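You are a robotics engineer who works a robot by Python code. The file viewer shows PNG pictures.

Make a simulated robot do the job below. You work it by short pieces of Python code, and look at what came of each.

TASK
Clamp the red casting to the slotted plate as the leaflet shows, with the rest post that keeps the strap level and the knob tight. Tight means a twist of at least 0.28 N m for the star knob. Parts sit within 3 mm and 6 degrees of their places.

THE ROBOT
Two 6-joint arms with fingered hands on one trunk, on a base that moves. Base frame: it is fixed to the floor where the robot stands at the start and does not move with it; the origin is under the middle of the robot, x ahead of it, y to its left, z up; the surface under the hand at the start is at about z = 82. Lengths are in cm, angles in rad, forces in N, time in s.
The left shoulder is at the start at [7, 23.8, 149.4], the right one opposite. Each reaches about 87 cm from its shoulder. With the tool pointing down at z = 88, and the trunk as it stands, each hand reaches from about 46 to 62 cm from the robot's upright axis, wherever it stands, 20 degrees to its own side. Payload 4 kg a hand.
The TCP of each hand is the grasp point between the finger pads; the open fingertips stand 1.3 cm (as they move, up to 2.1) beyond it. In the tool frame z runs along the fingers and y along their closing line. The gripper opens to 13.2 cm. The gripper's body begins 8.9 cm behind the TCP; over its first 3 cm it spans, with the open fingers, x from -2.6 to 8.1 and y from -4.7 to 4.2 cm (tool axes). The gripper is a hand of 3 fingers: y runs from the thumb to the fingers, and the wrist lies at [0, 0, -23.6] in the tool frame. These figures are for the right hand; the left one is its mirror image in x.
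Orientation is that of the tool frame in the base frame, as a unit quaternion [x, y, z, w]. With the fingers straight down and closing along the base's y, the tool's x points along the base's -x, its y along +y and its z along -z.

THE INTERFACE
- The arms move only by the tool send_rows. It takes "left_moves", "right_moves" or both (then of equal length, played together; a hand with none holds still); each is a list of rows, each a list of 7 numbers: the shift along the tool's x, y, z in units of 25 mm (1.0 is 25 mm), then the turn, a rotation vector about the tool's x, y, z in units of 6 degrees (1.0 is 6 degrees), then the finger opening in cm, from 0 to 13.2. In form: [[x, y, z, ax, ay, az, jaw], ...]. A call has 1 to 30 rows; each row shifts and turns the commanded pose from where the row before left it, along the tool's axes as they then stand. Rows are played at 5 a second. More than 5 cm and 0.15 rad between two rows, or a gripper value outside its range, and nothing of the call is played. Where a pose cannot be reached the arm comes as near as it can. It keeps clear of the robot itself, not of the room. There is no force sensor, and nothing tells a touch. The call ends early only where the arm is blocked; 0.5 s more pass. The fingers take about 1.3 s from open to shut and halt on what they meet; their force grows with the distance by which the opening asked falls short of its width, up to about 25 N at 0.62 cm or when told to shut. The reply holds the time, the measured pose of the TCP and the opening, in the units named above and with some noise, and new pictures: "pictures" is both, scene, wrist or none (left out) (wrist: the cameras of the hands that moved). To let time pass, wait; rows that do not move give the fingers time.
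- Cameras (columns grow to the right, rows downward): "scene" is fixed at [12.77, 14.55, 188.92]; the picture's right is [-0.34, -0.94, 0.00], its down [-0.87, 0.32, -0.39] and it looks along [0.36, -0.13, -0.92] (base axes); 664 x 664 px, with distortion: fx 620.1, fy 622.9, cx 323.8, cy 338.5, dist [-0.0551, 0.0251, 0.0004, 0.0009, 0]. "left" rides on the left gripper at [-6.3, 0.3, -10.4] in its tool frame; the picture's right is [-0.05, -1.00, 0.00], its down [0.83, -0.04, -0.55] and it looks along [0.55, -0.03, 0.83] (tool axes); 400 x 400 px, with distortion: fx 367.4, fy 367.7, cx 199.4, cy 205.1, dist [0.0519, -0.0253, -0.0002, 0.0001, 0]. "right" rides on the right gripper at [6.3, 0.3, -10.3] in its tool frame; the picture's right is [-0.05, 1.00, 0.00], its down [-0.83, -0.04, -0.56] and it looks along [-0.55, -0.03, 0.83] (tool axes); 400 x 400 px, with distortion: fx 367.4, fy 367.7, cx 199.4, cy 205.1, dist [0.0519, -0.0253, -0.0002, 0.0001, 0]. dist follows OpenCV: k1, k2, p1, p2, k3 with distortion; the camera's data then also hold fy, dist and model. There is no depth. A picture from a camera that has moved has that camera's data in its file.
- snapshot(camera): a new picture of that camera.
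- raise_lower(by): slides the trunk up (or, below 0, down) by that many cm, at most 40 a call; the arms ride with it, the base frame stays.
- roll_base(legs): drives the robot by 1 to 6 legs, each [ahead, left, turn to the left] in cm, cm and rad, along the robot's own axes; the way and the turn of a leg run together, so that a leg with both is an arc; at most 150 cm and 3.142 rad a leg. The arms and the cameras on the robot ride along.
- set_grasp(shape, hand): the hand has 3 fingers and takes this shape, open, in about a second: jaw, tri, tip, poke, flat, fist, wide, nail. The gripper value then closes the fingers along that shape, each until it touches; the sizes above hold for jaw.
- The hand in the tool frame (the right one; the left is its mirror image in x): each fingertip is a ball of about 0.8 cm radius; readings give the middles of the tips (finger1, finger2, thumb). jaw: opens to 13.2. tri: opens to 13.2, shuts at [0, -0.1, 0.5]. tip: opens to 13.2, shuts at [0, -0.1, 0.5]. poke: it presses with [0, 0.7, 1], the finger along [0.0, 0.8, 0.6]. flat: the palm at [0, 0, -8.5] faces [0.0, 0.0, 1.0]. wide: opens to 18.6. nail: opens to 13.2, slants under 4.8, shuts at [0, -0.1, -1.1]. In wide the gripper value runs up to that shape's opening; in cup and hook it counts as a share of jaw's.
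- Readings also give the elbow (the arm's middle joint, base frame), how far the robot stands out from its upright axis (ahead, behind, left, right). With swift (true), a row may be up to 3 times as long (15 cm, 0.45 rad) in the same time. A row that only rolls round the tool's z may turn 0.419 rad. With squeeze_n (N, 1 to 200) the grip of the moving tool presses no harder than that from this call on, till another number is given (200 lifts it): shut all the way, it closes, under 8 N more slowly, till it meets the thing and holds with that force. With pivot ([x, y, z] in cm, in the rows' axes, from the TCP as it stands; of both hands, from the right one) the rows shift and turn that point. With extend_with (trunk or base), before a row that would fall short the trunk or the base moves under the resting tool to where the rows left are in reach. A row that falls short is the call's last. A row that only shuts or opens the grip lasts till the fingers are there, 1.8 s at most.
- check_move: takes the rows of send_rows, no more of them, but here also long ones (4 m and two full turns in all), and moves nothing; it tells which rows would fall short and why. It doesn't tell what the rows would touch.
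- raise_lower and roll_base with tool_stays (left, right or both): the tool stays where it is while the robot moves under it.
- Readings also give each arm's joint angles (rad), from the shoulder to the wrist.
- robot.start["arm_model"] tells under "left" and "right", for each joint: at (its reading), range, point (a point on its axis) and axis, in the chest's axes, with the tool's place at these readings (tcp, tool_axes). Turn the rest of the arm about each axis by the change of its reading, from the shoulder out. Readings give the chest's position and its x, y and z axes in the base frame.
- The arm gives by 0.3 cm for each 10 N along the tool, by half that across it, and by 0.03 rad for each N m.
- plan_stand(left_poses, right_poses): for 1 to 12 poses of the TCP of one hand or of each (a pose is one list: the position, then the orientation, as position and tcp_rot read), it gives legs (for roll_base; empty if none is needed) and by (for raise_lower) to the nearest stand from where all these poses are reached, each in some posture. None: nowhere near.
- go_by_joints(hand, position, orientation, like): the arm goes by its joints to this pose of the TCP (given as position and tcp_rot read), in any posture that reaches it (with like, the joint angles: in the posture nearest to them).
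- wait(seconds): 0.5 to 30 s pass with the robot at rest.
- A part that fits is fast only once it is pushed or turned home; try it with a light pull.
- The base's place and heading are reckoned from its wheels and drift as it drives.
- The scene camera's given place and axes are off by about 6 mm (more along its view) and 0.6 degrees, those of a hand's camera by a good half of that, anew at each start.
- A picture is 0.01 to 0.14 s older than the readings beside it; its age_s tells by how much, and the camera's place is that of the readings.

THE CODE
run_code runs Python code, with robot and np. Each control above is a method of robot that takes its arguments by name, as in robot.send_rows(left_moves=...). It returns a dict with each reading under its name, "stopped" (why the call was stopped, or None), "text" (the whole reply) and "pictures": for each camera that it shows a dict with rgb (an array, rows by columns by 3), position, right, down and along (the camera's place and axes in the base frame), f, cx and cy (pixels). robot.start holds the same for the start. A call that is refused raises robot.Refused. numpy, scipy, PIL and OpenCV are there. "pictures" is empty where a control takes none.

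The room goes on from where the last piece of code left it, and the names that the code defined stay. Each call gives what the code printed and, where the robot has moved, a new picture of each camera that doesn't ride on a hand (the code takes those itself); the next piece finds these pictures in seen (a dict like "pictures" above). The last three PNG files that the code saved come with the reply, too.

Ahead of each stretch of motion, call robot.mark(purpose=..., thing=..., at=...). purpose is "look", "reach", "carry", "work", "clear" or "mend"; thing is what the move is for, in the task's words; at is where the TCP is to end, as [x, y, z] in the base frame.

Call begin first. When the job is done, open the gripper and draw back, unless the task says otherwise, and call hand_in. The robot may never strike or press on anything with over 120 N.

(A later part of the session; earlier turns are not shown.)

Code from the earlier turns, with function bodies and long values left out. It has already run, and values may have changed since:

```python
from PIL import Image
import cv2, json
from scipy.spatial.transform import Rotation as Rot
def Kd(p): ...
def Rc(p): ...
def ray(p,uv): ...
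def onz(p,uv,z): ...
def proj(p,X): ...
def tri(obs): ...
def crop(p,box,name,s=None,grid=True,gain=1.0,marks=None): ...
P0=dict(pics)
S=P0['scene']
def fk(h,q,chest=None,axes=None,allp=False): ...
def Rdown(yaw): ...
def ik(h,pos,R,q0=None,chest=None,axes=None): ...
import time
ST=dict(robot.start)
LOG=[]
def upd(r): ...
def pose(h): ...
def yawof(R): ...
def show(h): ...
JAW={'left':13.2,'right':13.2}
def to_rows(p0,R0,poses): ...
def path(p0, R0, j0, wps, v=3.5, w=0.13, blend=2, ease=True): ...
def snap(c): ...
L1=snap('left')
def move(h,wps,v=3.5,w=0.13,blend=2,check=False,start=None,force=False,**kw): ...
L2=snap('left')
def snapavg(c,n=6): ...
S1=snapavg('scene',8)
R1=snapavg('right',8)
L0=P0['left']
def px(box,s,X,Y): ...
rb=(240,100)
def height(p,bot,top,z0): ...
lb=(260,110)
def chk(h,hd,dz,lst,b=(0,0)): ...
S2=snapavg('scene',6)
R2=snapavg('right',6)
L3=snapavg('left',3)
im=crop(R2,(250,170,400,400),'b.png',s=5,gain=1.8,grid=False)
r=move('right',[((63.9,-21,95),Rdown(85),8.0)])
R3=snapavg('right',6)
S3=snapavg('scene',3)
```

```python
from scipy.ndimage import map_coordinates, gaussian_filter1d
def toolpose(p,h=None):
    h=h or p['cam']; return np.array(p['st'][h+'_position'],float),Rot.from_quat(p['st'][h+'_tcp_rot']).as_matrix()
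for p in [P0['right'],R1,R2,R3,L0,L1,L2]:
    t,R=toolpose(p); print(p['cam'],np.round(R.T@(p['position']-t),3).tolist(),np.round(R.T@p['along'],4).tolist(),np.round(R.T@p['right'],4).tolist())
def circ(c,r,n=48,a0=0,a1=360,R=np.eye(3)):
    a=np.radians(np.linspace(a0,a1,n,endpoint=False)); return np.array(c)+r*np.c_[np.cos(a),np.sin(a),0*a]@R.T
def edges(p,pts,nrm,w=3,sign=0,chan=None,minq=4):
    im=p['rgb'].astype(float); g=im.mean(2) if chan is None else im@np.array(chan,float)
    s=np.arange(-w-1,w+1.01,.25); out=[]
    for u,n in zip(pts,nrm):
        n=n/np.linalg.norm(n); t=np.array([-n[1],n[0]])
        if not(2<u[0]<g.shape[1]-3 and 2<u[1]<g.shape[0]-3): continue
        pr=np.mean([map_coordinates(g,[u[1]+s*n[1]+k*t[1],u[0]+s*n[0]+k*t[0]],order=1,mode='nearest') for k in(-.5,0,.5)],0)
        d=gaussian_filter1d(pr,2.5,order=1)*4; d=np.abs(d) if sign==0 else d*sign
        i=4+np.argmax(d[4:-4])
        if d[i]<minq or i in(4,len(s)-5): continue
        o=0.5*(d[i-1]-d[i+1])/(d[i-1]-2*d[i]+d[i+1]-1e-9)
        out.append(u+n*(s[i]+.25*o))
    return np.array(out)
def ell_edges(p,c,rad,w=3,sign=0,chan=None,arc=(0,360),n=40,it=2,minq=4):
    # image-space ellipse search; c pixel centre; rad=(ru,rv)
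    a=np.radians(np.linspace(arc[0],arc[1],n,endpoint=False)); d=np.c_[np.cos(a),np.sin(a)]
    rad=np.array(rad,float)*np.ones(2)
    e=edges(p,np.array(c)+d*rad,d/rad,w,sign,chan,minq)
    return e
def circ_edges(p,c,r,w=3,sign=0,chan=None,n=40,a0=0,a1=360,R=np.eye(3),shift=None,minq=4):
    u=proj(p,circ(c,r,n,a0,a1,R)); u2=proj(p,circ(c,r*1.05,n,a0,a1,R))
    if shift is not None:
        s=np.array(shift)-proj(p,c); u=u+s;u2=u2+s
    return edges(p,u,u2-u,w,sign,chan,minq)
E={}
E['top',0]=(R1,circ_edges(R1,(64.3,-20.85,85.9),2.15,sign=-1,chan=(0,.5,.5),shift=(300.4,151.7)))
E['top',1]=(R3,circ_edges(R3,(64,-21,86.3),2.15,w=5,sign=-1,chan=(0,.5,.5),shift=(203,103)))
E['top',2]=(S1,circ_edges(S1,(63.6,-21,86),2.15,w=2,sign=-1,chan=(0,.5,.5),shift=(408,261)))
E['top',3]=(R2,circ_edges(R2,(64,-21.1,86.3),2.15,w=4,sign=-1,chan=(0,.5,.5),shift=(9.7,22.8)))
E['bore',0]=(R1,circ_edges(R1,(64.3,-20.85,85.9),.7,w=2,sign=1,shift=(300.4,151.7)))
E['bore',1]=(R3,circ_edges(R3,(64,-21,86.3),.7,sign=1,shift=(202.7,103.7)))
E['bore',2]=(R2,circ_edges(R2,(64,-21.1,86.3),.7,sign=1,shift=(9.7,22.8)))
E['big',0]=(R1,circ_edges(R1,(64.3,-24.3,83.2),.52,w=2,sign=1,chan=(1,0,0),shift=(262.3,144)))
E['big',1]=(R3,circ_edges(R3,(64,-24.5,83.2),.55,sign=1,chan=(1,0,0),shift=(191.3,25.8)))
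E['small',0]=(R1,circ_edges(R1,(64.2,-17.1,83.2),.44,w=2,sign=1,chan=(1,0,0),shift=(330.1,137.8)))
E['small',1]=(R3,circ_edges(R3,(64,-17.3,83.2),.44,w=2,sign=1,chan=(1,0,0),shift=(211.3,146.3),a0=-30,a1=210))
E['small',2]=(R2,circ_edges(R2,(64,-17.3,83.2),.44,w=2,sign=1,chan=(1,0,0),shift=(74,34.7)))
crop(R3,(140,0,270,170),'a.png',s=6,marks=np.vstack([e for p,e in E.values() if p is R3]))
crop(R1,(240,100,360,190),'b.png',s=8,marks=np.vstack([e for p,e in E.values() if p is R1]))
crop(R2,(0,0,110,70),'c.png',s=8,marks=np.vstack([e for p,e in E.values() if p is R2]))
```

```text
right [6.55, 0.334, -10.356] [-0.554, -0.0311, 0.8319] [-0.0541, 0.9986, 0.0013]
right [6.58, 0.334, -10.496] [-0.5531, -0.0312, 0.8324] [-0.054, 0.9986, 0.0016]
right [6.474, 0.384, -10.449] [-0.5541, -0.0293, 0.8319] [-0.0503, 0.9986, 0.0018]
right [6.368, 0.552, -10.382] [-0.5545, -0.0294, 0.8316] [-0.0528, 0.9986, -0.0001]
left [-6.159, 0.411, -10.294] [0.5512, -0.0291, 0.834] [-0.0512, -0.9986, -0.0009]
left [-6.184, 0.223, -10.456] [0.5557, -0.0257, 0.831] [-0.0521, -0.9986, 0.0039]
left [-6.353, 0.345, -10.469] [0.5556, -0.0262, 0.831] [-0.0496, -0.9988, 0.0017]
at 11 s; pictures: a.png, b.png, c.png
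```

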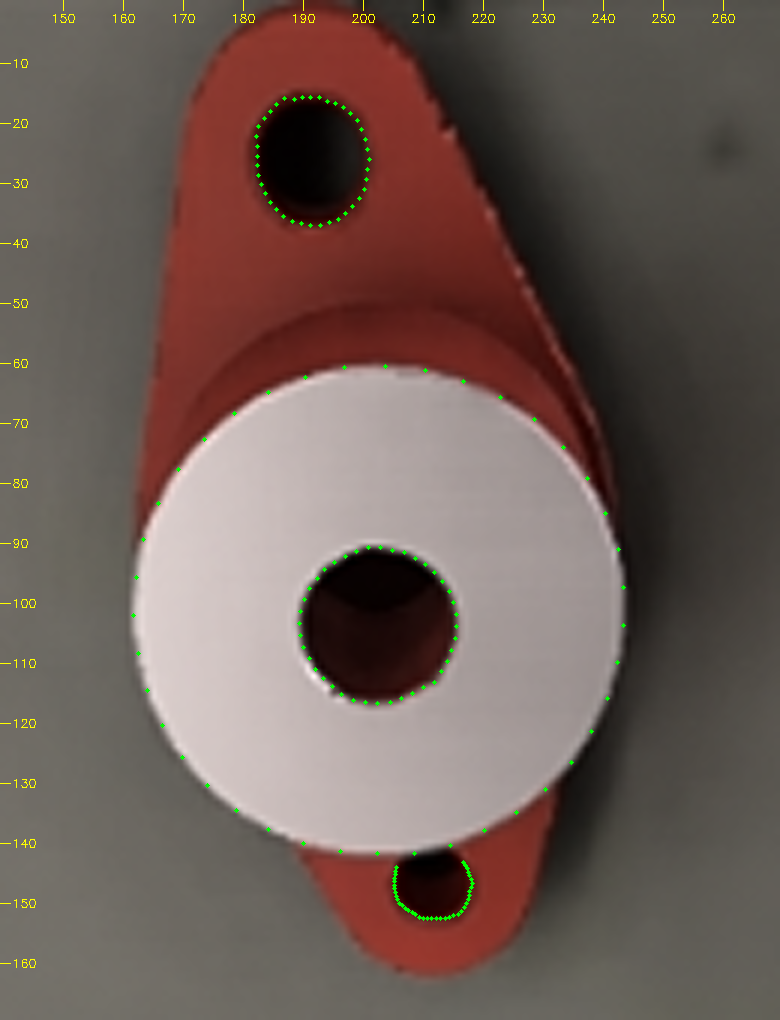

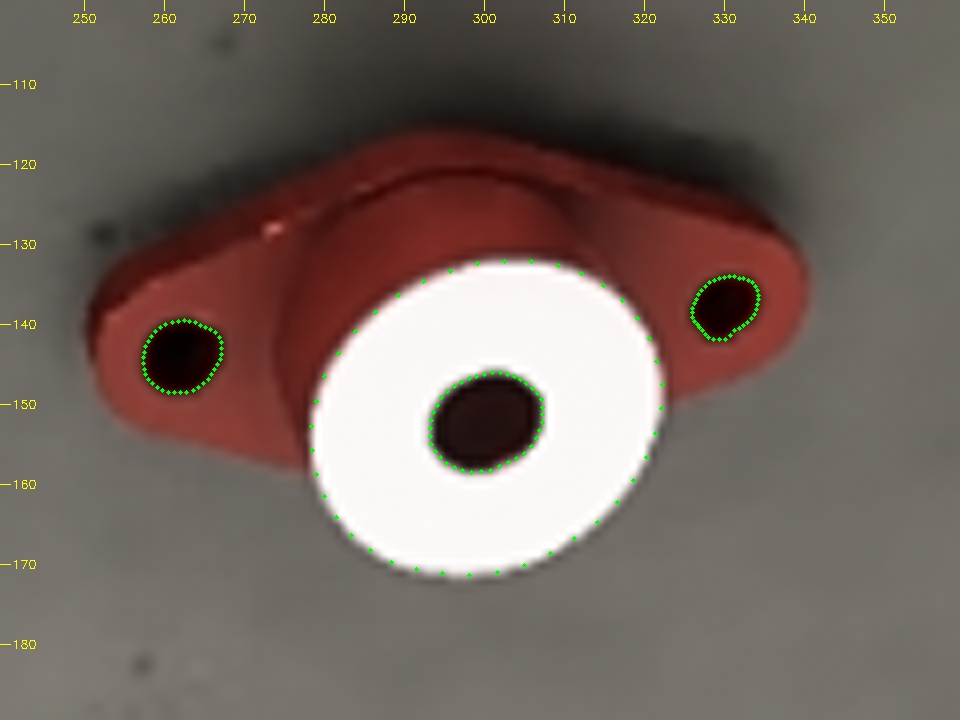

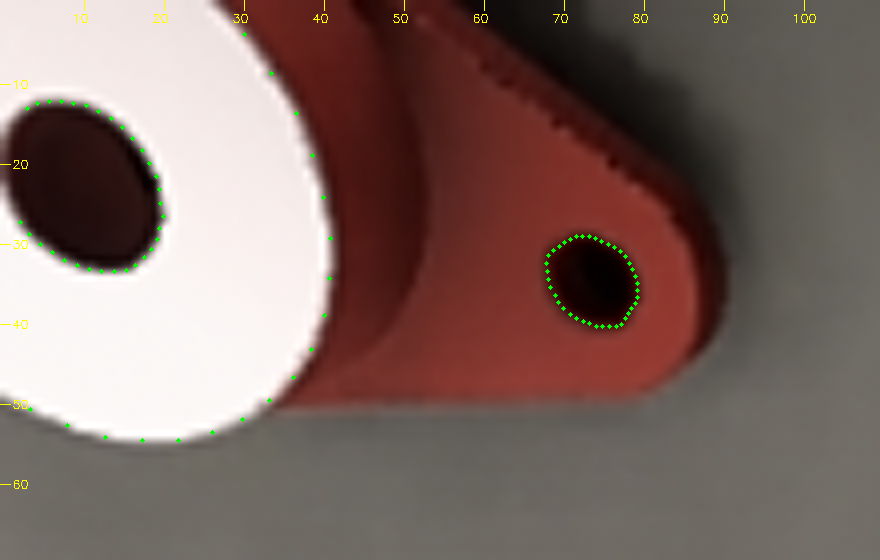

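```python
from scipy.ndimage import gaussian_filter, maximum_filter
def specks(p,z=82.2,thr=5,s1=1.2,s2=4):
    g=p['rgb'].astype(float).mean(2); d=gaussian_filter(g,s2)-gaussian_filter(g,s1)
    m=(d==maximum_filter(d,7))&(d>thr); out=[]
    rgb=p['rgb'].astype(float)
    for v,u in zip(*np.nonzero(m)):
        if min(u,v)<7 or u>g.shape[1]-8 or v>g.shape[0]-8: continue
        a=np.linspace(0,2*np.pi,16,endpoint=False); ring=map_coordinates(gaussian_filter(g,.8),[v+6*np.sin(a),u+6*np.cos(a)],order=1)
        c=rgb[v,u]
        if ring.std()>6 or abs(c[0]-c[1])>18 or ring.min()<g[v,u]+3: continue
        du=.5*(d[v,u-1]-d[v,u+1])/(d[v,u-1]-2*d[v,u]+d[v,u+1]);dv=.5*(d[v-1,u]-d[v+1,u])/(d[v-1,u]-2*d[v,u]+d[v+1,u])
        X=onz(p,(u+du,v+dv),z)
        if 15<X[0]<95 and abs(X[1])<70: out.append((u+du,v+dv,X[0],X[1],d[v,u]))
    return np.array(out)
for n,p,k in [('R1',R1,dict(thr=3)),('R2',R2,dict(thr=3)),('R3',R3,dict(thr=3)),('S1',S1,dict(thr=2.5,s1=.8,s2=2.5)),('L0',L0,dict(thr=3)),('L1',L1,dict(thr=3)),('L2',L2,dict(thr=3))]:
    print(n);print(specks(p,**k))
```

```text
R1
[[168.3   38.31  53.65 -33.5    6.  ]
 [ 50.19 103.71  59.27 -46.34   5.98]
 [151.53 126.66  62.24 -36.19  12.5 ]
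 [213.07 169.98  67.86 -29.7   12.44]
 [257.31 182.78  69.85 -24.5    8.07]
 [119.1  202.4   71.76 -41.38   3.52]
 [369.03 212.89  74.93 -10.54   4.03]
 [ 96.44 221.8   74.53 -44.75   3.28]
 [274.7  227.74  76.67 -22.04   4.98]
 [ 84.54 231.17  75.93 -46.58   6.34]
 [118.92 243.74  78.25 -42.52   4.29]
 [103.95 247.34  78.75 -44.61   6.53]
 [216.61 251.89  80.35 -29.62   3.58]
 [316.14 255.85  81.72 -16.18   4.71]
 [232.24 257.18  81.41 -27.51   9.7 ]]
R2
[[287.88  69.92  60.64   0.66   5.6 ]
 [298.08  76.93  60.87   1.8   10.08]
 [296.95  84.08  61.46   2.01   9.25]
 [174.42 115.39  67.96  -7.57   4.2 ]
 [290.89 118.5   64.52   3.01  11.12]
 [290.08 123.49  64.99   3.18  11.08]
 [289.13 128.89  65.51   3.34  11.69]
 [287.06 138.94  66.51   3.64  15.4 ]
 [284.98 152.08  67.85   4.1   12.25]
 [284.16 157.13  68.38   4.29  12.13]
 [139.06 162.5   73.96  -9.49   3.62]
 [264.86 188.85  72.46   4.06  12.55]
 [ 58.99 201.65  81.58 -16.52   4.63]
 [259.95 210.41  75.2    4.76   7.91]
 [185.12 222.37  79.61  -2.61   3.59]
 [200.42 232.18  80.35  -0.48   3.53]
 [  6.83 240.49  89.1  -21.43  10.25]
 [ 10.61 253.85  91.09 -20.86  17.52]
 [390.71 274.31  78.53  24.18   4.06]
 [350.59 280.55  81.18  20.13   7.46]
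 [234.38 287.86  87.45   6.78   9.1 ]]
R3
[[260.18  24.33  59.99 -23.79   8.98]
 [ 73.82  27.45  70.46 -25.04   3.63]
 [ 83.56  33.16  70.01 -24.69   4.15]
 [ 98.2   33.77  69.19 -24.55  14.73]
 [375.36 149.11  52.58 -15.02   5.47]
 [359.41 185.    53.35 -12.28   8.48]
 [295.72 212.2   57.86 -10.48  13.82]
 [387.29 225.61  50.87  -8.25   4.25]
 [307.56 232.67  56.92  -8.36  17.26]
 [177.41 254.91  67.54  -7.46   3.81]
 [ 17.14 268.81  81.16  -7.82   8.76]
 [ 62.33 309.46  79.12  -2.42   4.68]
 [ 62.54 325.57  79.85  -0.25   4.08]]
S1
[[482.13 182.15  77.03 -44.28   5.06]
 [460.12 185.14  77.9  -39.58   8.78]
 [474.32 186.74  76.52 -42.22   4.11]
 [403.03 194.61  79.75 -27.35   8.95]
 [414.22 195.8   78.68 -29.42   3.83]
 [367.39 198.74  81.31 -20.     3.55]
 [435.32 202.61  75.65 -32.86   2.58]
 [358.93 203.93  80.7  -17.89   5.03]
 [351.7  208.83  80.09 -16.06   5.17]
 [387.44 219.91  75.11 -21.94   4.43]
 [401.71 233.75  71.08 -23.39   3.29]
 [385.86 235.86  71.71 -20.2    3.19]
 [342.88 239.31  73.91 -11.78   3.16]
 [411.28 243.14  68.41 -24.34   7.19]
 [439.01 243.82  66.38 -29.51   7.22]
 [332.8  248.43  72.62  -9.15   3.78]
 [336.11 255.21  70.94  -9.23   4.  ]
 [532.11 254.89  57.75 -46.     5.77]
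 [558.73 256.31  55.65 -50.9    4.21]
 [479.99 257.29  60.79 -35.91  11.51]
 [547.81 258.04  56.04 -48.63   5.11]
 [232.67 259.14  77.14  10.3   19.68]
 [ 99.37 266.98  84.62  35.69  22.73]
 [334.53 275.99  66.69  -7.32   3.86]
 [171.39 277.17  77.43  22.76  14.49]
 [150.13 280.06  78.25  26.85   9.57]
 [456.04 292.03  55.4  -28.18   3.25]
 [486.81 297.68  52.27 -33.27   4.19]
 [478.02 298.51  52.69 -31.59   2.86]
 [366.8  313.36  57.08 -10.28   8.12]
 [358.17 320.98  56.17  -8.17  12.22]
 [579.64 355.92  35.46 -44.36  11.52]
 [380.98 363.19  46.83  -9.04  16.3 ]
 [391.01 372.79  44.47 -10.06  17.63]
 [383.28 373.9   44.76  -8.65  10.45]
 [384.08 377.93  43.99  -8.49  10.89]
 [235.1  382.46  52.44  17.25   7.89]
 [419.61 386.65  40.24 -13.92  87.87]
 [ 73.89 398.02  59.59  45.71   4.98]
 [497.97 425.05  28.91 -24.16   5.99]
 [100.16 433.02  51.6   42.54   7.19]
 [109.17 433.02  51.06  41.02   7.21]
 [110.16 437.98  50.12  41.05   5.98]
 [119.87 438.43  49.46  39.44   7.4 ]
 [101.14 438.86  50.51  42.6    6.56]
 [626.63 438.89  18.69 -44.59   5.37]
 [512.27 445.02  24.8  -24.95   8.35]
 [481.83 450.75  25.75 -19.48  13.35]
 [157.13 452.59  44.79  33.82  12.31]
 [464.24 475.    22.99 -14.83   7.59]
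 [197.42 478.07  38.16  28.37   5.02]
 [288.27 479.78  32.6   13.8    7.58]
 [481.24 483.38  20.68 -16.97   6.64]
 [352.52 487.59  27.62   3.95   9.77]
 [336.81 497.35  27.01   7.03   3.11]
 [374.23 499.68  24.48   1.23   4.68]
 [380.3  507.17  22.98   0.72   7.18]
 [342.05 509.8   24.78   6.92   6.36]
 [132.14 525.15  34.32  40.84   7.32]
 [122.73 526.51  34.63  42.39   6.4 ]
 [125.66 540.03  32.35  42.43   6.26]
 [187.52 560.71  25.76  33.57   6.37]
 [130.23 568.05  27.8   42.75   6.43]
 [115.32 579.89  26.84  45.49   4.56]
 [141.47 579.63  25.45  41.44   7.1 ]
 [131.78 581.25  25.74  42.99   7.54]
 [116.29 584.5   26.1   45.5    5.51]
 [142.47 588.47  24.09  41.61   8.37]
 [132.1  591.16  24.26  43.3    7.4 ]]
L0
[[364.69  28.87  59.95  -0.78   3.92]
 [172.99  85.76  53.73  17.61  10.69]
 [108.21  90.3   52.87  24.45   4.99]
 [ 20.15 110.32  50.13  34.14   9.7 ]
 [325.81 122.27  50.56   0.6    7.25]
 [356.94 128.86  49.95  -3.03   6.4 ]
 [371.84 132.39  49.61  -4.81   7.08]
 [387.42 135.88  49.28  -6.67   6.76]
 [178.1  152.08  46.12  16.93  10.27]
 [358.77 172.88  44.45  -4.88  18.29]
 [ 73.73 231.02  33.74  30.7    3.34]
 [ 88.26 233.45  33.42  28.81   4.12]
 [197.53 236.01  33.72  14.05   5.55]
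 [264.72 266.03  28.74   4.11   7.14]
 [280.63 279.68  26.17   1.37   4.95]
 [385.74 293.61  24.24 -14.82   3.91]]
L1
[[217.4   30.12  53.61  17.26  10.61]
 [249.81 103.1   45.97  16.6   10.44]
 [ 22.62 116.46  53.68  39.14  11.91]
 [ 85.26 129.4   50.    33.88   9.04]
 [ 54.37 131.1   51.08  37.04  12.98]
 [306.   189.31  33.5   13.68   6.67]
 [373.03 207.18  27.88   6.8    3.03]
 [376.66 220.63  25.64   6.68   3.74]
 [ 39.23 225.68  41.14  46.25   5.19]
 [186.54 228.46  33.57  29.18   8.58]
 [197.08 227.57  33.19  27.88   9.46]
 [180.37 229.13  33.78  29.96   8.61]
 [168.67 229.92  34.24  31.4    8.86]
 [196.75 236.98  31.79  28.51   4.29]]
L2
[[279.15  10.07  31.4   28.24   6.18]
 [ 29.08 134.42  50.91  34.73   5.45]
 [182.24 146.07  39.06  37.04   4.01]
 [193.42 148.1   38.19  37.32   3.08]
 [ 39.1  150.1   50.62  36.11   6.05]
 [176.98 234.52  40.85  46.     5.31]]
at 11 s; pictures: none, as the robot has not moved
```

```python
# nominal mounts (as used for the pictures' given places)
def orth(M):
    u,s,vt=np.linalg.svd(M); return u@vt
def mk(al,ri):
    al=np.array(al);ri=np.array(ri);return orth(np.array([ri,np.cross(al,ri),al]).T)
MOUNT={'right':(np.array([6.3,.33,-10.32]),mk([-.554,-.030,.832],[-.0525,.9986,.001])),
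       'left':(np.array([-6.3,.33,-10.38]),mk([.554,-.0275,.832],[-.0512,-.9986,.001]))}
def tcp_of(p):
    t,Rm=MOUNT[p['cam']]; R=Rc(p)@Rm.T; return np.array(p['position'])-R@t,R
for p in [P0['right'],R1,L0,L1,L2,S1,S]: p['ses']=0
for p in [R2,R3,L3,S2,S3]: p['ses']=1
SES=1
PAR={};PRI={}
def addpar(n,v,sig=None):
    PAR[n]=np.array(v,float)
    if sig is not None: PRI[n]=(np.array(v,float),np.array(sig,float)*np.ones(len(v)))
for c,a,b in[('right',.25,.004),('left',.25,.004),('scene',.5,.008)]: addpar('cam_'+c,np.zeros(6),[a]*3+[b]*3)
addpar('ses0',np.zeros(3),[.4,.4,.01]); addpar('ztab',[82.2],[1.])
def cp(p,P=None):
    "picture with corrected camera pose"
    P=PAR if P is None else P
    d=P['cam_'+p['cam']]; R=Rc(p); o=np.array(p['position'],float)+R@d[:3]; R=R@Rot.from_rotvec(d[3:]).as_matrix()
    k='pic%d'%id(p)
    if k in P: o=o+P[k][:3]; R=Rot.from_rotvec(P[k][3:]).as_matrix()@R
    k='ses%d'%p.get('ses',SES)
    if p['cam']!='scene' and k in P:
        A=Rot.from_rotvec([0,0,P[k][2]]).as_matrix(); o=A@o+[P[k][0],P[k][1],0]; R=A@R
    q=dict(p); q['position']=o;q['right'],q['down'],q['along']=R.T; q['R']=R; return q
def und(p,uv):
    K,d=Kd(p); n=cv2.undistortPoints(np.array(uv,float).reshape(-1,1,2),K,d)[:,0]; return np.c_[n,np.ones(len(n))]
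OBS=[]
def obs_pt(name,p,uv,fn,sig=.5): OBS.append(dict(name=name,p=p,n=und(p,uv),fn=fn,sig=sig,kind='pt'))
def obs_circ(name,p,e,fn,sig=.3,bl=.3):
    k='bl%d'%len(OBS)+name; addpar(k,[0.],[bl]); OBS.append(dict(name=name,p=p,n=und(p,e),fn=fn,sig=sig*np.sqrt(len(e)/6),kind='circ',bl=k))
def obs_line(name,p,e,fn,sig=.3): OBS.append(dict(name=name,p=p,n=und(p,e),fn=fn,sig=sig*np.sqrt(len(e)/3),kind='line'))
def resid(o,P,q):
    R=q['R'];O=q['position'];f=q['f']
    if o['kind']=='pt':
        Y=(np.array(o['fn'](P))-O)@R; return (Y[:2]/Y[2]-o['n'][0,:2])*f
    if o['kind']=='line':
        a,b=o['fn'](P); n=np.cross((np.array(a)-O)@R,(np.array(b)-O)@R); return o['n']@n/np.linalg.norm(n[:2])*f
    c=o['fn'](P); C=np.array(c[0]);r=c[1]; N=np.array(c[2]) if len(c)>2 else np.array([0,0,1.])
    v=o['n']@R.T; t=((C-O)@N)/(v@N); X=O+v*t[:,None]-C
    return (np.linalg.norm(X,axis=1)-r)*f/t-P[o['bl']][0]
def solve(free=None,obs=None,verbose=True,picsig=(.03,.0007),cov=()):
    obs=OBS if obs is None else obs
    ps={id(o['p']):o['p'] for o in obs}
    for i,p in ps.items():
        if p['cam']!='scene' and 'pic%d'%i not in PAR: addpar('pic%d'%i,np.zeros(6),[picsig[0]]*3+[picsig[1]]*3)
    names=list(PAR) if free is None else list(free)
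    sz=[len(PAR[n]) for n in names]; off=np.r_[0,np.cumsum(sz)]
    class Tr(dict):
        def __getitem__(s,k): s.used.add(k); return dict.__getitem__(s,k)
    def unpack(x):
        P=dict(PAR); P.update({n:x[off[i]:off[i+1]] for i,n in enumerate(names)}); return P
    deps=[]
    for o in obs:
        T=Tr(PAR);T.used=set(); resid(o,T,cp(o['p'],T)); deps.append(T.used)
    pri=[n for n in names if n in PRI]
    def rs(P,idx):
        qs={}
        out=[]
        for j in idx:
            o=obs[j];i=id(o['p'])
            if i not in qs: qs[i]=cp(o['p'],P)
            out.append(resid(o,P,qs[i])/o['sig'])
        return out
    x=np.concatenate([PAR[n] for n in names]); 
    for it in range(8):
        P=unpack(x); r0=rs(P,range(len(obs))); ro=np.r_[0,np.cumsum([len(r) for r in r0])]
        J=np.zeros((ro[-1],len(x)))
        for i,n in enumerate(names):
            idx=[j for j in range(len(obs)) if n in deps[j]]
            if not idx: continue
            for k in range(sz[i]):
                P2=dict(P); v=P[n].copy(); v[k]+=1e-5; P2[n]=v
                for j,r in zip(idx,rs(P2,idx)): J[ro[j]:ro[j+1],off[i]+k]=(r-r0[j])/1e-5
        r=np.concatenate(r0); W=np.ones(len(r)) if it<2 else 1/np.sqrt(1+(r/2.5)**2)
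        Hh=(J*W[:,None]).T@J+1e-6*np.eye(len(x)); g=(J*W[:,None]).T@r
        for n in pri:
            i=names.index(n); s=slice(off[i],off[i+1]); w=1/PRI[n][1]**2
            Hh[s,s]+=np.diag(w); g[s]+=w*(x[s]-PRI[n][0])
        dx=-np.linalg.solve(Hh,g); x=x+dx
        if it>2 and np.abs(dx).max()<2e-4: break
    PAR.update({n:v.copy() for n,v in unpack(x).items()}); C=np.linalg.inv(Hh)
    if verbose:
        print('chi2',(r**2).sum(),len(r))
        for o,rr in zip(obs,r0):
            e=np.sqrt(np.mean(rr**2))*o['sig']
            if e>0.7 or verbose==2: print('  res',o['name'],o['p']['cam'],[i for i,l in enumerate(LOG) if l is o['p']],round(e,2))
    for n in cov:
        i=names.index(n); print(n,np.round(PAR[n],4 if n[:3] in('cam','ses') else 3).tolist(),'+-',np.round(np.sqrt(np.diag(C)[off[i]:off[i+1]]),3).tolist())
def speck(name,lst):
    X=onz(lst[0][0],lst[0][1],82.2); addpar(name,X[:2])
    for p,uv in lst: obs_pt(name,p,uv,lambda P,n=name:np.r_[P[n],P['ztab']],sig=.5)
speck('s1',[(R1,(151.53,126.66)),(S1,(479.99,257.29))])
speck('s2',[(R1,(213.07,169.98)),(S1,(439.01,243.82))])
speck('s3',[(R1,(257.31,182.78)),(S1,(411.28,243.14)),(R3,(98.2,33.77))])
speck('s4',[(R1,(84.54,231.17))]); OBS.pop(); PAR.pop('s4')
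speck('s5',[(R1,(103.95,247.34)),(S1,(482.13,182.15))])
speck('s6',[(R1,(232.24,257.18)),(S1,(403.03,194.61))])
speck('s7',[(R1,(316.14,255.85)),(S1,(351.7,208.83)),(R2,(58.99,201.65))])
speck('s8',[(R1,(274.7,227.74)),(S1,(387.44,219.91))])
speck('s9',[(R3,(295.72,212.2)),(S1,(366.8,313.36))])
speck('s10',[(R3,(307.56,232.67)),(S1,(358.17,320.98))])
speck('s11',[(R2,(174.42,115.39)),(R3,(177.41,254.91)),(S1,(334.53,275.99))])
speck('s12',[(R1,(50.19,103.71)),(S1,(532.11,254.89))])
speck('s13',[(L0,(172.99,85.76)),(L1,(217.4,30.12)),(S1,(235.1,382.46))])
speck('s14',[(L0,(20.15,110.32)),(L1,(85.26,129.4)),(L2,(29.08,134.42))])
speck('s15',[(L0,(178.1,152.08)),(L1,(249.81,103.1))])
speck('s16',[(L0,(197.53,236.01)),(L1,(306,189.31)),(S1,(288.27,479.78))])
speck('s17',[(L0,(264.72,266.03)),(S1,(352.52,487.59))])
speck('s18',[(L0,(385.74,293.61)),(S1,(464.24,475.))])
speck('s19',[(L1,(196.75,236.98)),(L2,(279.15,10.07))])
addpar('cast',[64,-21,np.radians(92)]); addpar('cdim',[3.9,1.0,3.6,2.15,.7,.52,.44]) # H, flange t, half pitch, R boss, bore, big, small
def cast_circ(n,P,key='cast',z0=None):
    c=P[key];d=P['cdim'];z=P['ztab'][0] if z0 is None else z0;u=np.array([np.cos(c[2]),np.sin(c[2])])
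    return {'top':(np.r_[c[:2],z+d[0]],d[3]),'bore':(np.r_[c[:2],z+d[0]],d[4]),'big':(np.r_[c[:2]-u*d[2],z+d[1]],d[5]),'small':(np.r_[c[:2]+u*d[2],z+d[1]],d[6])}[n]
for (n,i),(p,e) in E.items(): obs_circ(n,p,e,lambda P,n=n:cast_circ(n,P))
t=time.time();solve(cov=['cam_right','cam_left','cam_scene','ses0','ztab','cast','cdim']);print(time.time()-t)
print(tcp_of(R3)[0],yawof(tcp_of(R3)[1]))
```

```text
chi2 691.9181822491867 533
  res s14 left [4] 1.15
  res s14 left [6] 4.38
  res s19 left [4] 3.61
  res bore right [10] 0.82
  res big right [12] 1.03
  res small right [10] 1.28
cam_right [0.2779, 0.3685, -0.5266, 0.0175, -0.0064, 0.0045] +- [0.088, 0.126, 0.164, 0.002, 0.002, 0.002]
cam_left [-0.1696, -0.5591, 0.4738, -0.0116, -0.0007, 0.0088] +- [0.139, 0.142, 0.164, 0.003, 0.003, 0.002]
cam_scene [-0.7569, -0.0493, -0.2404, 0.0061, 0.0068, 0.0056] +- [0.358, 0.37, 0.264, 0.003, 0.003, 0.003]
ses0 [-0.3312, -0.4339, -0.0004] +- [0.088, 0.181, 0.002]
ztab [82.319] +- [0.187]
cast [63.466, -21.197, 1.604] +- [0.062, 0.06, 0.003]
cdim [4.001, 1.313, 3.596, 2.179, 0.695, 0.523, 0.449] +- [0.067, 0.065, 0.013, 0.015, 0.013, 0.016, 0.016]
0.670879602432251
[ 63.81 -21.11  95.02] 85.19605688906897
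at 11 s; pictures: none, as the robot has not moved
```

```python
OBS[:]=[o for o in OBS if not(o['name']=='s19' or (o['name']=='s14' and o['p'] is L2))]; PAR.pop('s19')
addpar('big',[63.6,-24.8,83.4,.52]);addpar('small',[63.4,-17.6,83.4,.44]);addpar('top',[63.5,-21.2,86.3,2.18,.7])
for o in OBS:
    if o['name'] in('big','small','top'): o['fn']=lambda P,n=o['name']:(P[n][:3],P[n][3])
    if o['name']=='bore': o['fn']=lambda P:(P['top'][:3],P['top'][4])
PAR.pop('cast');PAR.pop('cdim')
solve(verbose=2,cov=['cam_right','cam_left','cam_scene','ses0','ztab','top','big','small'])
```

```text
chi2 25.992861261739968 527
  res s1 right [8] 0.04
  res s1 scene [7] 0.07
  res s2 right [8] 0.01
  res s2 scene [7] 0.02
  res s3 right [8] 0.24
  res s3 scene [7] 0.15
  res s3 right [12] 0.12
  res s5 right [8] 0.04
  res s5 scene [7] 0.06
  res s6 right [8] 0.03
  res s6 scene [7] 0.04
  res s7 right [8] 0.1
  res s7 scene [7] 0.26
  res s7 right [10] 0.11
  res s8 right [8] 0.02
  res s8 scene [7] 0.03
  res s9 right [12] 0.03
  res s9 scene [7] 0.07
  res s10 right [12] 0.06
  res s10 scene [7] 0.13
  res s11 right [10] 0.13
  res s11 right [12] 0.08
  res s11 scene [7] 0.1
  res s12 right [8] 0.03
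  res s12 scene [7] 0.07
  res s13 left [1] 0.2
  res s13 left [4] 0.12
  res s13 scene [7] 0.16
  res s14 left [1] 0.1
  res s14 left [4] 0.1
  res s15 left [1] 0.14
  res s15 left [4] 0.12
  res s16 left [1] 0.21
  res s16 left [4] 0.24
  res s16 scene [7] 0.15
  res s17 left [1] 0.08
  res s17 scene [7] 0.08
  res s18 left [1] 0.1
  res s18 scene [7] 0.12
  res top right [8] 0.1
  res top right [12] 0.15
  res top scene [7] 0.14
  res top right [10] 0.13
  res bore right [8] 0.16
  res bore right [12] 0.17
  res bore right [10] 0.09
  res big right [8] 0.14
  res big right [12] 0.26
  res small right [8] 0.17
  res small right [12] 0.2
  res small right [10] 0.19
cam_right [-0.0901, -0.2117, -0.2197, 0.0051, 0.0021, 0.0011] +- [0.097, 0.136, 0.168, 0.003, 0.003, 0.002]
cam_left [-0.0034, 0.2459, 0.4077, -0.0034, -0.0002, -0.0015] +- [0.161, 0.175, 0.171, 0.003, 0.003, 0.003]
cam_scene [-0.0091, -0.0628, -0.6116, 0.0051, 0.0009, 0.0008] +- [0.364, 0.373, 0.294, 0.003, 0.003, 0.003]
ses0 [-0.0644, -0.1587, -0.0056] +- [0.101, 0.199, 0.003]
ztab [82.011] +- [0.211]
top [63.66, -21.366, 85.95, 2.182, 0.696] +- [0.066, 0.064, 0.204, 0.015, 0.013]
big [63.802, -24.757, 83.107, 0.523] +- [0.069, 0.07, 0.217, 0.016]
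small [63.535, -17.562, 83.125, 0.428] +- [0.063, 0.062, 0.208, 0.015]
at 11 s; pictures: none, as the robot has not moved
```

```python
def pose(h):
    p=robot.snapshot(camera=h)['pictures'][h]; p['cam']=h; return tcp_of(p)
def show(h):
    p,R=pose(h); print(h,p,'yaw %.1f'%yawof(R),'z-axis',np.round(R[:,2],3).tolist(),'read',ST[h+'_position'],'grip',ST[h+'_grip_width'],'q',ST[h+'_joint angles'],'t',ST['clock'])
_sa=snapavg
def snapavg(c,n=6):
    p=_sa(c,n); p['ses']=SES; return p
def grip(h,j,n=1,**kw):
    r=upd(robot.send_rows(**{h+'_moves':[[0,0,0,0,0,0,j]]*n},**kw)); JAW[h]=j; show(h); print(ST[h+'_fingertips']); return r
robot.mark(purpose='reach',thing='red casting',at=[63.75,-21.37,85.2])
r=move('right',[((63.75,-21.37,88.5),Rdown(88),7.0,2.5),((63.75,-21.37,85.2),Rdown(88),6.4,1.5)])
R4=snapavg('right',6)
crop(R4,(0,0,400,400),'a.png',s=3)
```

```text
right [ 63.75 -21.36  85.4 ] yaw 87.8 z-axis [-0.004, 0.0, -1.0] read [63.86, -21.35, 85.14] grip 6.34 q [0.417, 0.382, 0.0, 0.86, 0.36, -1.323, -2.96] t 13.8
at 14 s; pictures: scene, a.png
```

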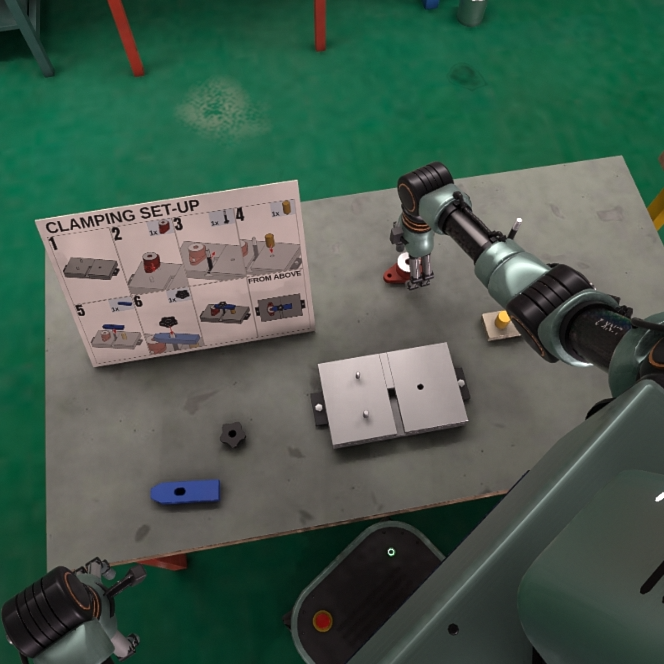

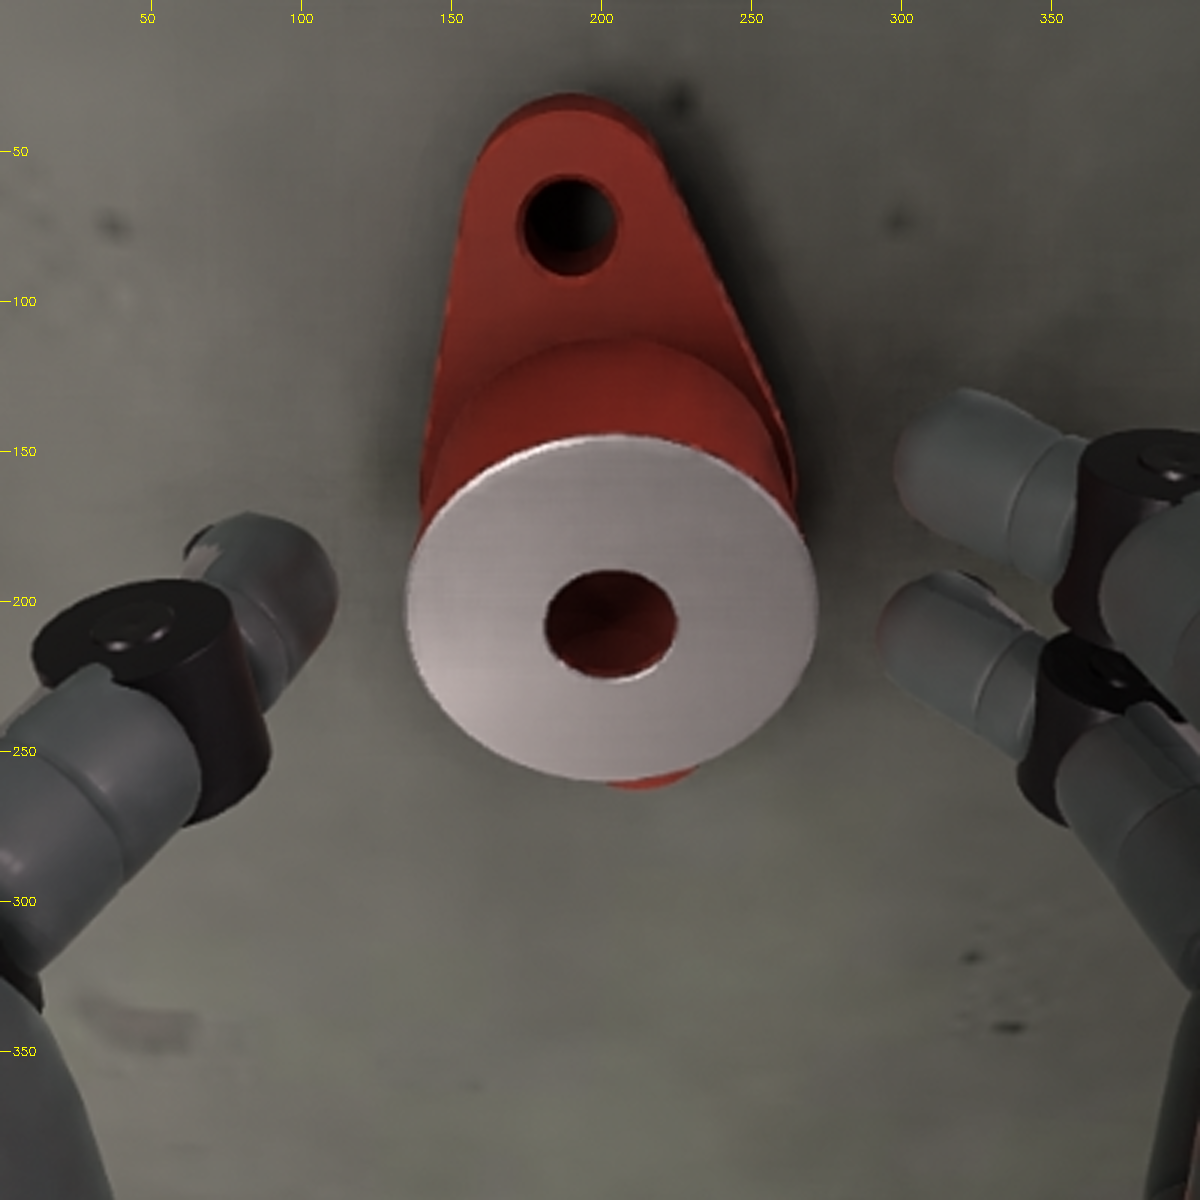

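```python
q=cp(R4)
e1=circ_edges(q,PAR['top'][:3],PAR['top'][3],w=5,sign=-1,chan=(0,.5,.5));e2=circ_edges(q,PAR['top'][:3],PAR['top'][4],w=4,sign=1,chan=(0,.5,.5));e3=circ_edges(q,PAR['big'][:3],PAR['big'][3],w=4,sign=1,chan=(1,0,0))
crop(R4,(120,20,290,270),'a.png',s=4,marks=np.vstack([e1,e2,e3]))
obs_circ('top',R4,e1,lambda P:(P['top'][:3],P['top'][3]));obs_circ('bore',R4,e2,lambda P:(P['top'][:3],P['top'][4]));obs_circ('big',R4,e3,lambda P:(P['big'][:3],P['big'][3]),sig=.6,bl=.6)
def add_specks(p,names=None,tol=5,sig=.7,**k):
    sp=specks(p,**k); q=cp(p); n0=0
    if len(sp)==0: return
    for n in [n for n in PAR if n[0]=='s' and n[1:].isdigit()]:
        X=np.r_[PAR[n],PAR['ztab']]
        if (X-q['position'])@q['along']<3: continue
        u=proj(q,X); d=np.linalg.norm(sp[:,:2]-u,axis=1)
        if d.min()<tol: obs_pt(n,p,sp[d.argmin(),:2],lambda P,n=n:np.r_[P[n],P['ztab']],sig=sig); print(n,np.round(sp[d.argmin(),:2]-u,1),end='; ')
    print()
add_specks(R4,thr=3,s1=1.8,s2=6)
solve(cov=['cam_right','ses0','ztab','top','big','small'])
t,R=tcp_of(R4);print('top in tool',R.T@(PAR['top'][:3]-t))
r=grip('right',3.2)
R5=snapavg('right',6)
crop(R5,(0,0,400,400),'b.png',s=3)
```

```text
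s3 [-2.9 -1.6]; s9 [-0.6  1. ]; s10 [-0.5  1. ]; 
chi2 43.94107813050132 653
cam_right [-0.0677, -0.1497, -0.1536, 0.0064, 0.0007, 0.0004] +- [0.085, 0.13, 0.164, 0.002, 0.002, 0.002]
ses0 [-0.0174, -0.0601, -0.0059] +- [0.098, 0.186, 0.003]
ztab [82.06] +- [0.203]
top [63.688, -21.349, 86.028, 2.179, 0.695] +- [0.063, 0.06, 0.197, 0.011, 0.008]
big [63.829, -24.73, 83.181, 0.522] +- [0.065, 0.063, 0.209, 0.013]
small [63.568, -17.562, 83.193, 0.426] +- [0.059, 0.059, 0.2, 0.015]
top in tool [-0.    0.06 -0.63]
right [ 63.76 -21.4   85.35] yaw 87.8 z-axis [-0.004, 0.0, -1.0] read [63.87, -21.4, 85.09] grip 3.91 q [0.419, 0.382, 0.0, 0.857, 0.36, -1.321, -2.96] t 14.9
[[1.19, 2.58, 0.45], [-1.12, 2.55, 0.31], [0.04, -2.64, 0.27]]
at 15 s; pictures: scene, a.png, b.png
```

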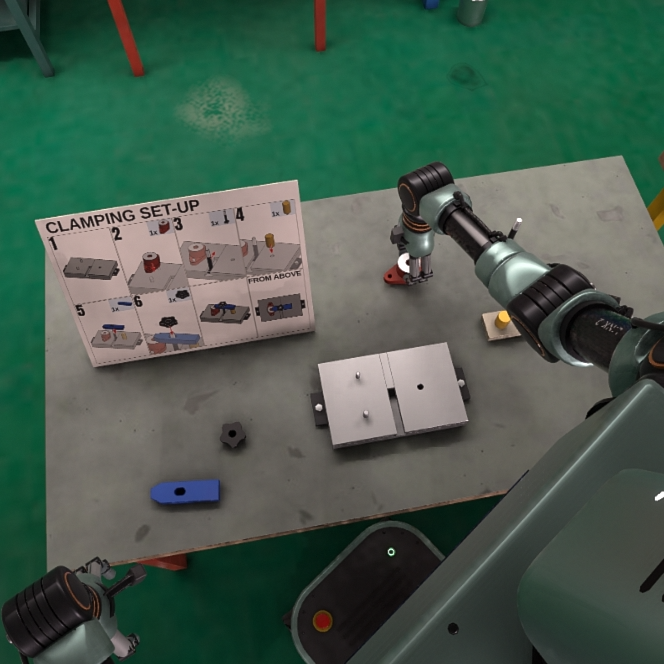

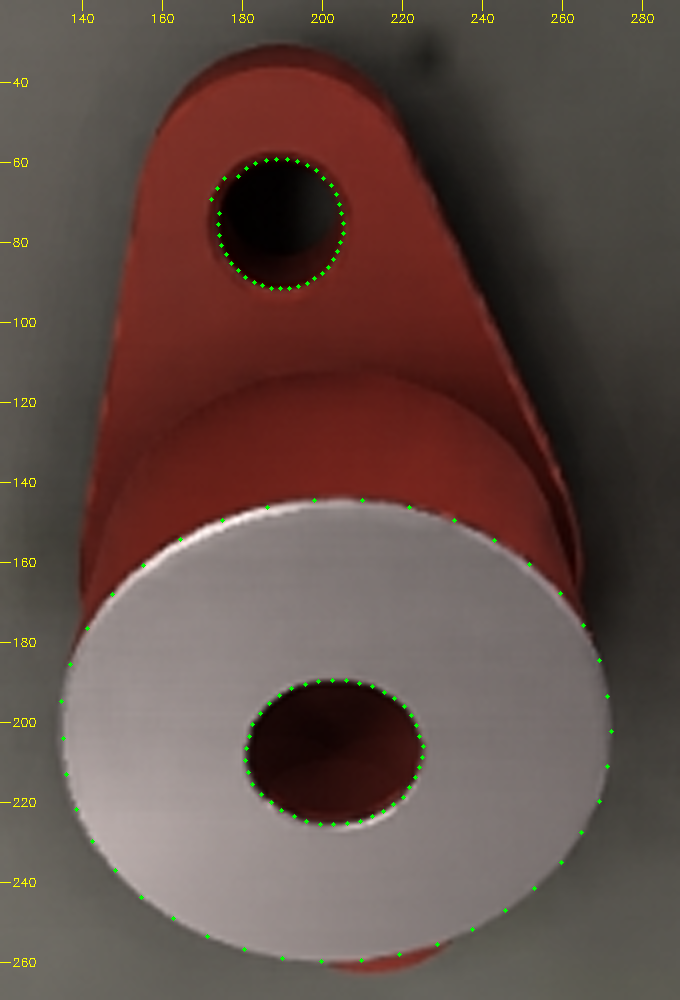

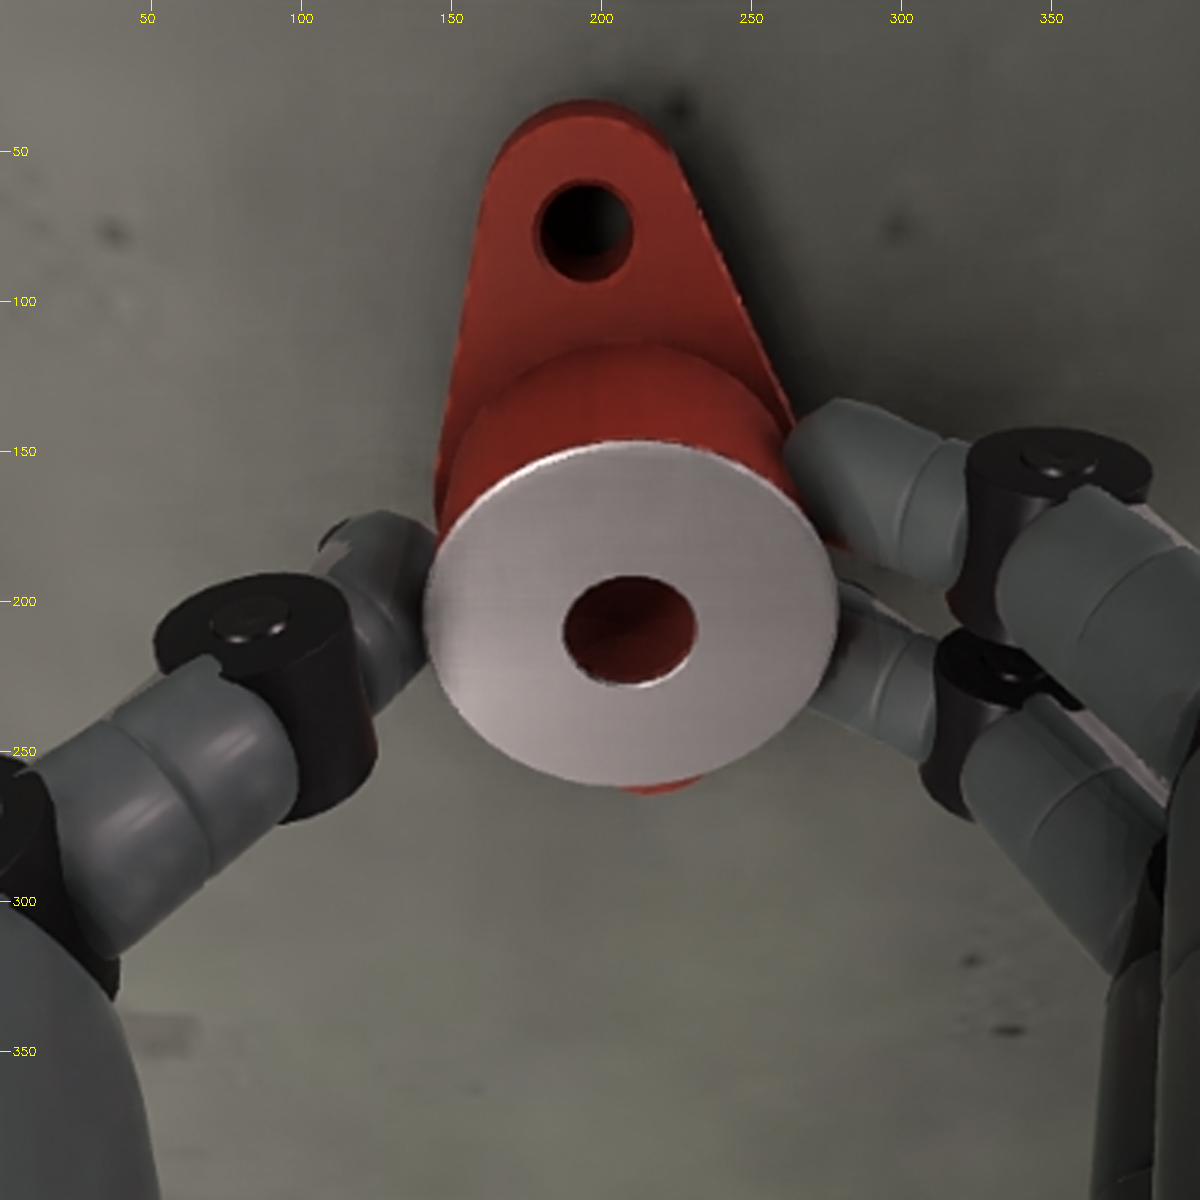

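```python
def virt(h,pos,R):
    t,Rm=MOUNT[h]; q=dict(R5 if h=='right' else L2); q['position']=np.array(pos)+R@t; q['right'],q['down'],q['along']=(R@Rm).T; q.pop('ses',None); q['ses']=SES; return cp(q)
for n,a,c in [('pin1',px((345,360),12,156,160),px(lb,7,742,490)),('pin2',px((345,360),12,253,628),px(lb,7,543,853))]:
    print(n,tri([(cp(S1),a),(cp(L0),c)]))
pins=np.array([[45.0,-4.2,86.3],[37.9,-2.9,86.3],[45.0,-4.2,84.6],[37.9,-2.9,84.6],[39.3,-13.8,84.6],[32.9,-7.3,84.6]])
for pos,yaw in [((46,-8,95),30),((47,-7,95),35),((46,-6,96),40),((48,-5,96),45),((44,-6.5,96),15),((42,-7,96),-5),((41.3,-3.5,92),-14)]:
    print(pos,yaw,proj(virt('right',pos,Rdown(yaw)),pins).round().tolist())
```

```text
pin1 (array([45.68, -3.81, 86.93]), [0.01, 0.01])
pin2 (array([38.62, -2.56, 86.96]), [0.01, 0.01])
(46, -8, 95) 30 [[272.0, 125.0], [384.0, 1.0], [267.0, 114.0], [370.0, -2.0], [152.0, -100.0], [370.0, -191.0]]
(47, -7, 95) 35 [[266.0, 106.0], [390.0, -16.0], [262.0, 96.0], [375.0, -18.0], [160.0, -149.0], [391.0, -218.0]]
(46, -6, 96) 40 [[237.0, 109.0], [355.0, 7.0], [235.0, 99.0], [344.0, 3.0], [150.0, -141.0], [367.0, -180.0]]
(48, -5, 96) 45 [[250.0, 72.0], [385.0, -31.0], [247.0, 64.0], [371.0, -32.0], [183.0, -219.0], [414.0, -230.0]]
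(44, -6.5, 96) 15 [[236.0, 129.0], [303.0, -8.0], [234.0, 119.0], [296.0, -10.0], [75.0, -32.0], [238.0, -173.0]]
(42, -7, 96) -5 [[255.0, 147.0], [274.0, 7.0], [251.0, 136.0], [268.0, 4.0], [74.0, 63.0], [166.0, -108.0]]
(41.3, -3.5, 92) -14 [[209.0, 200.0], [191.0, 52.0], [208.0, 184.0], [192.0, 44.0], [-3.0, 138.0], [45.0, -55.0]]
at 15 s; pictures: none, as the robot has not moved
```

```python
pins=np.array([[45.68,-3.81,86.95],[38.62,-2.56,86.95],[45.68,-3.81,85.2],[38.62,-2.56,85.2]])
for pos,yaw in [((43.5,-8,97),8),((44,-8,96.5),15),((45,-8,96.5),22),((45,-7.5,96.5),25)]:
    print(pos,yaw,proj(virt('right',pos,Rdown(yaw)),pins).round().tolist())
robot.mark(purpose='carry',thing='red casting',at=[42,-3.2,88.5])
r=move('right',[((63.6,-21.3,89),Rdown(86),3.2,2),((58,-17.5,94),Rdown(68),3.2),((44.7,-8,96.5),Rdown(22),3.2)],v=3)
R6=snapavg('right',6);S6=snapavg('scene',3)
crop(R6,(0,0,400,400),'a.png',s=3)
```

```text
(43.5, -8, 97) 8 [[267.0, 144.0], [321.0, 12.0], [263.0, 133.0], [312.0, 8.0]]
(44, -8, 96.5) 15 [[265.0, 147.0], [335.0, 19.0], [260.0, 135.0], [325.0, 14.0]]
(45, -8, 96.5) 22 [[265.0, 139.0], [352.0, 15.0], [261.0, 128.0], [340.0, 11.0]]
(45, -7.5, 96.5) 25 [[255.0, 139.0], [346.0, 20.0], [252.0, 128.0], [335.0, 16.0]]
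right [44.64 -7.74 96.45] yaw 22.3 z-axis [0.008, -0.001, -1.0] read [44.58, -7.61, 96.33] grip 3.87 q [-0.096, 0.024, 0.0, 1.976, 0.019, -1.873, -1.553] t 18.3
at 18 s; pictures: scene, a.png
```

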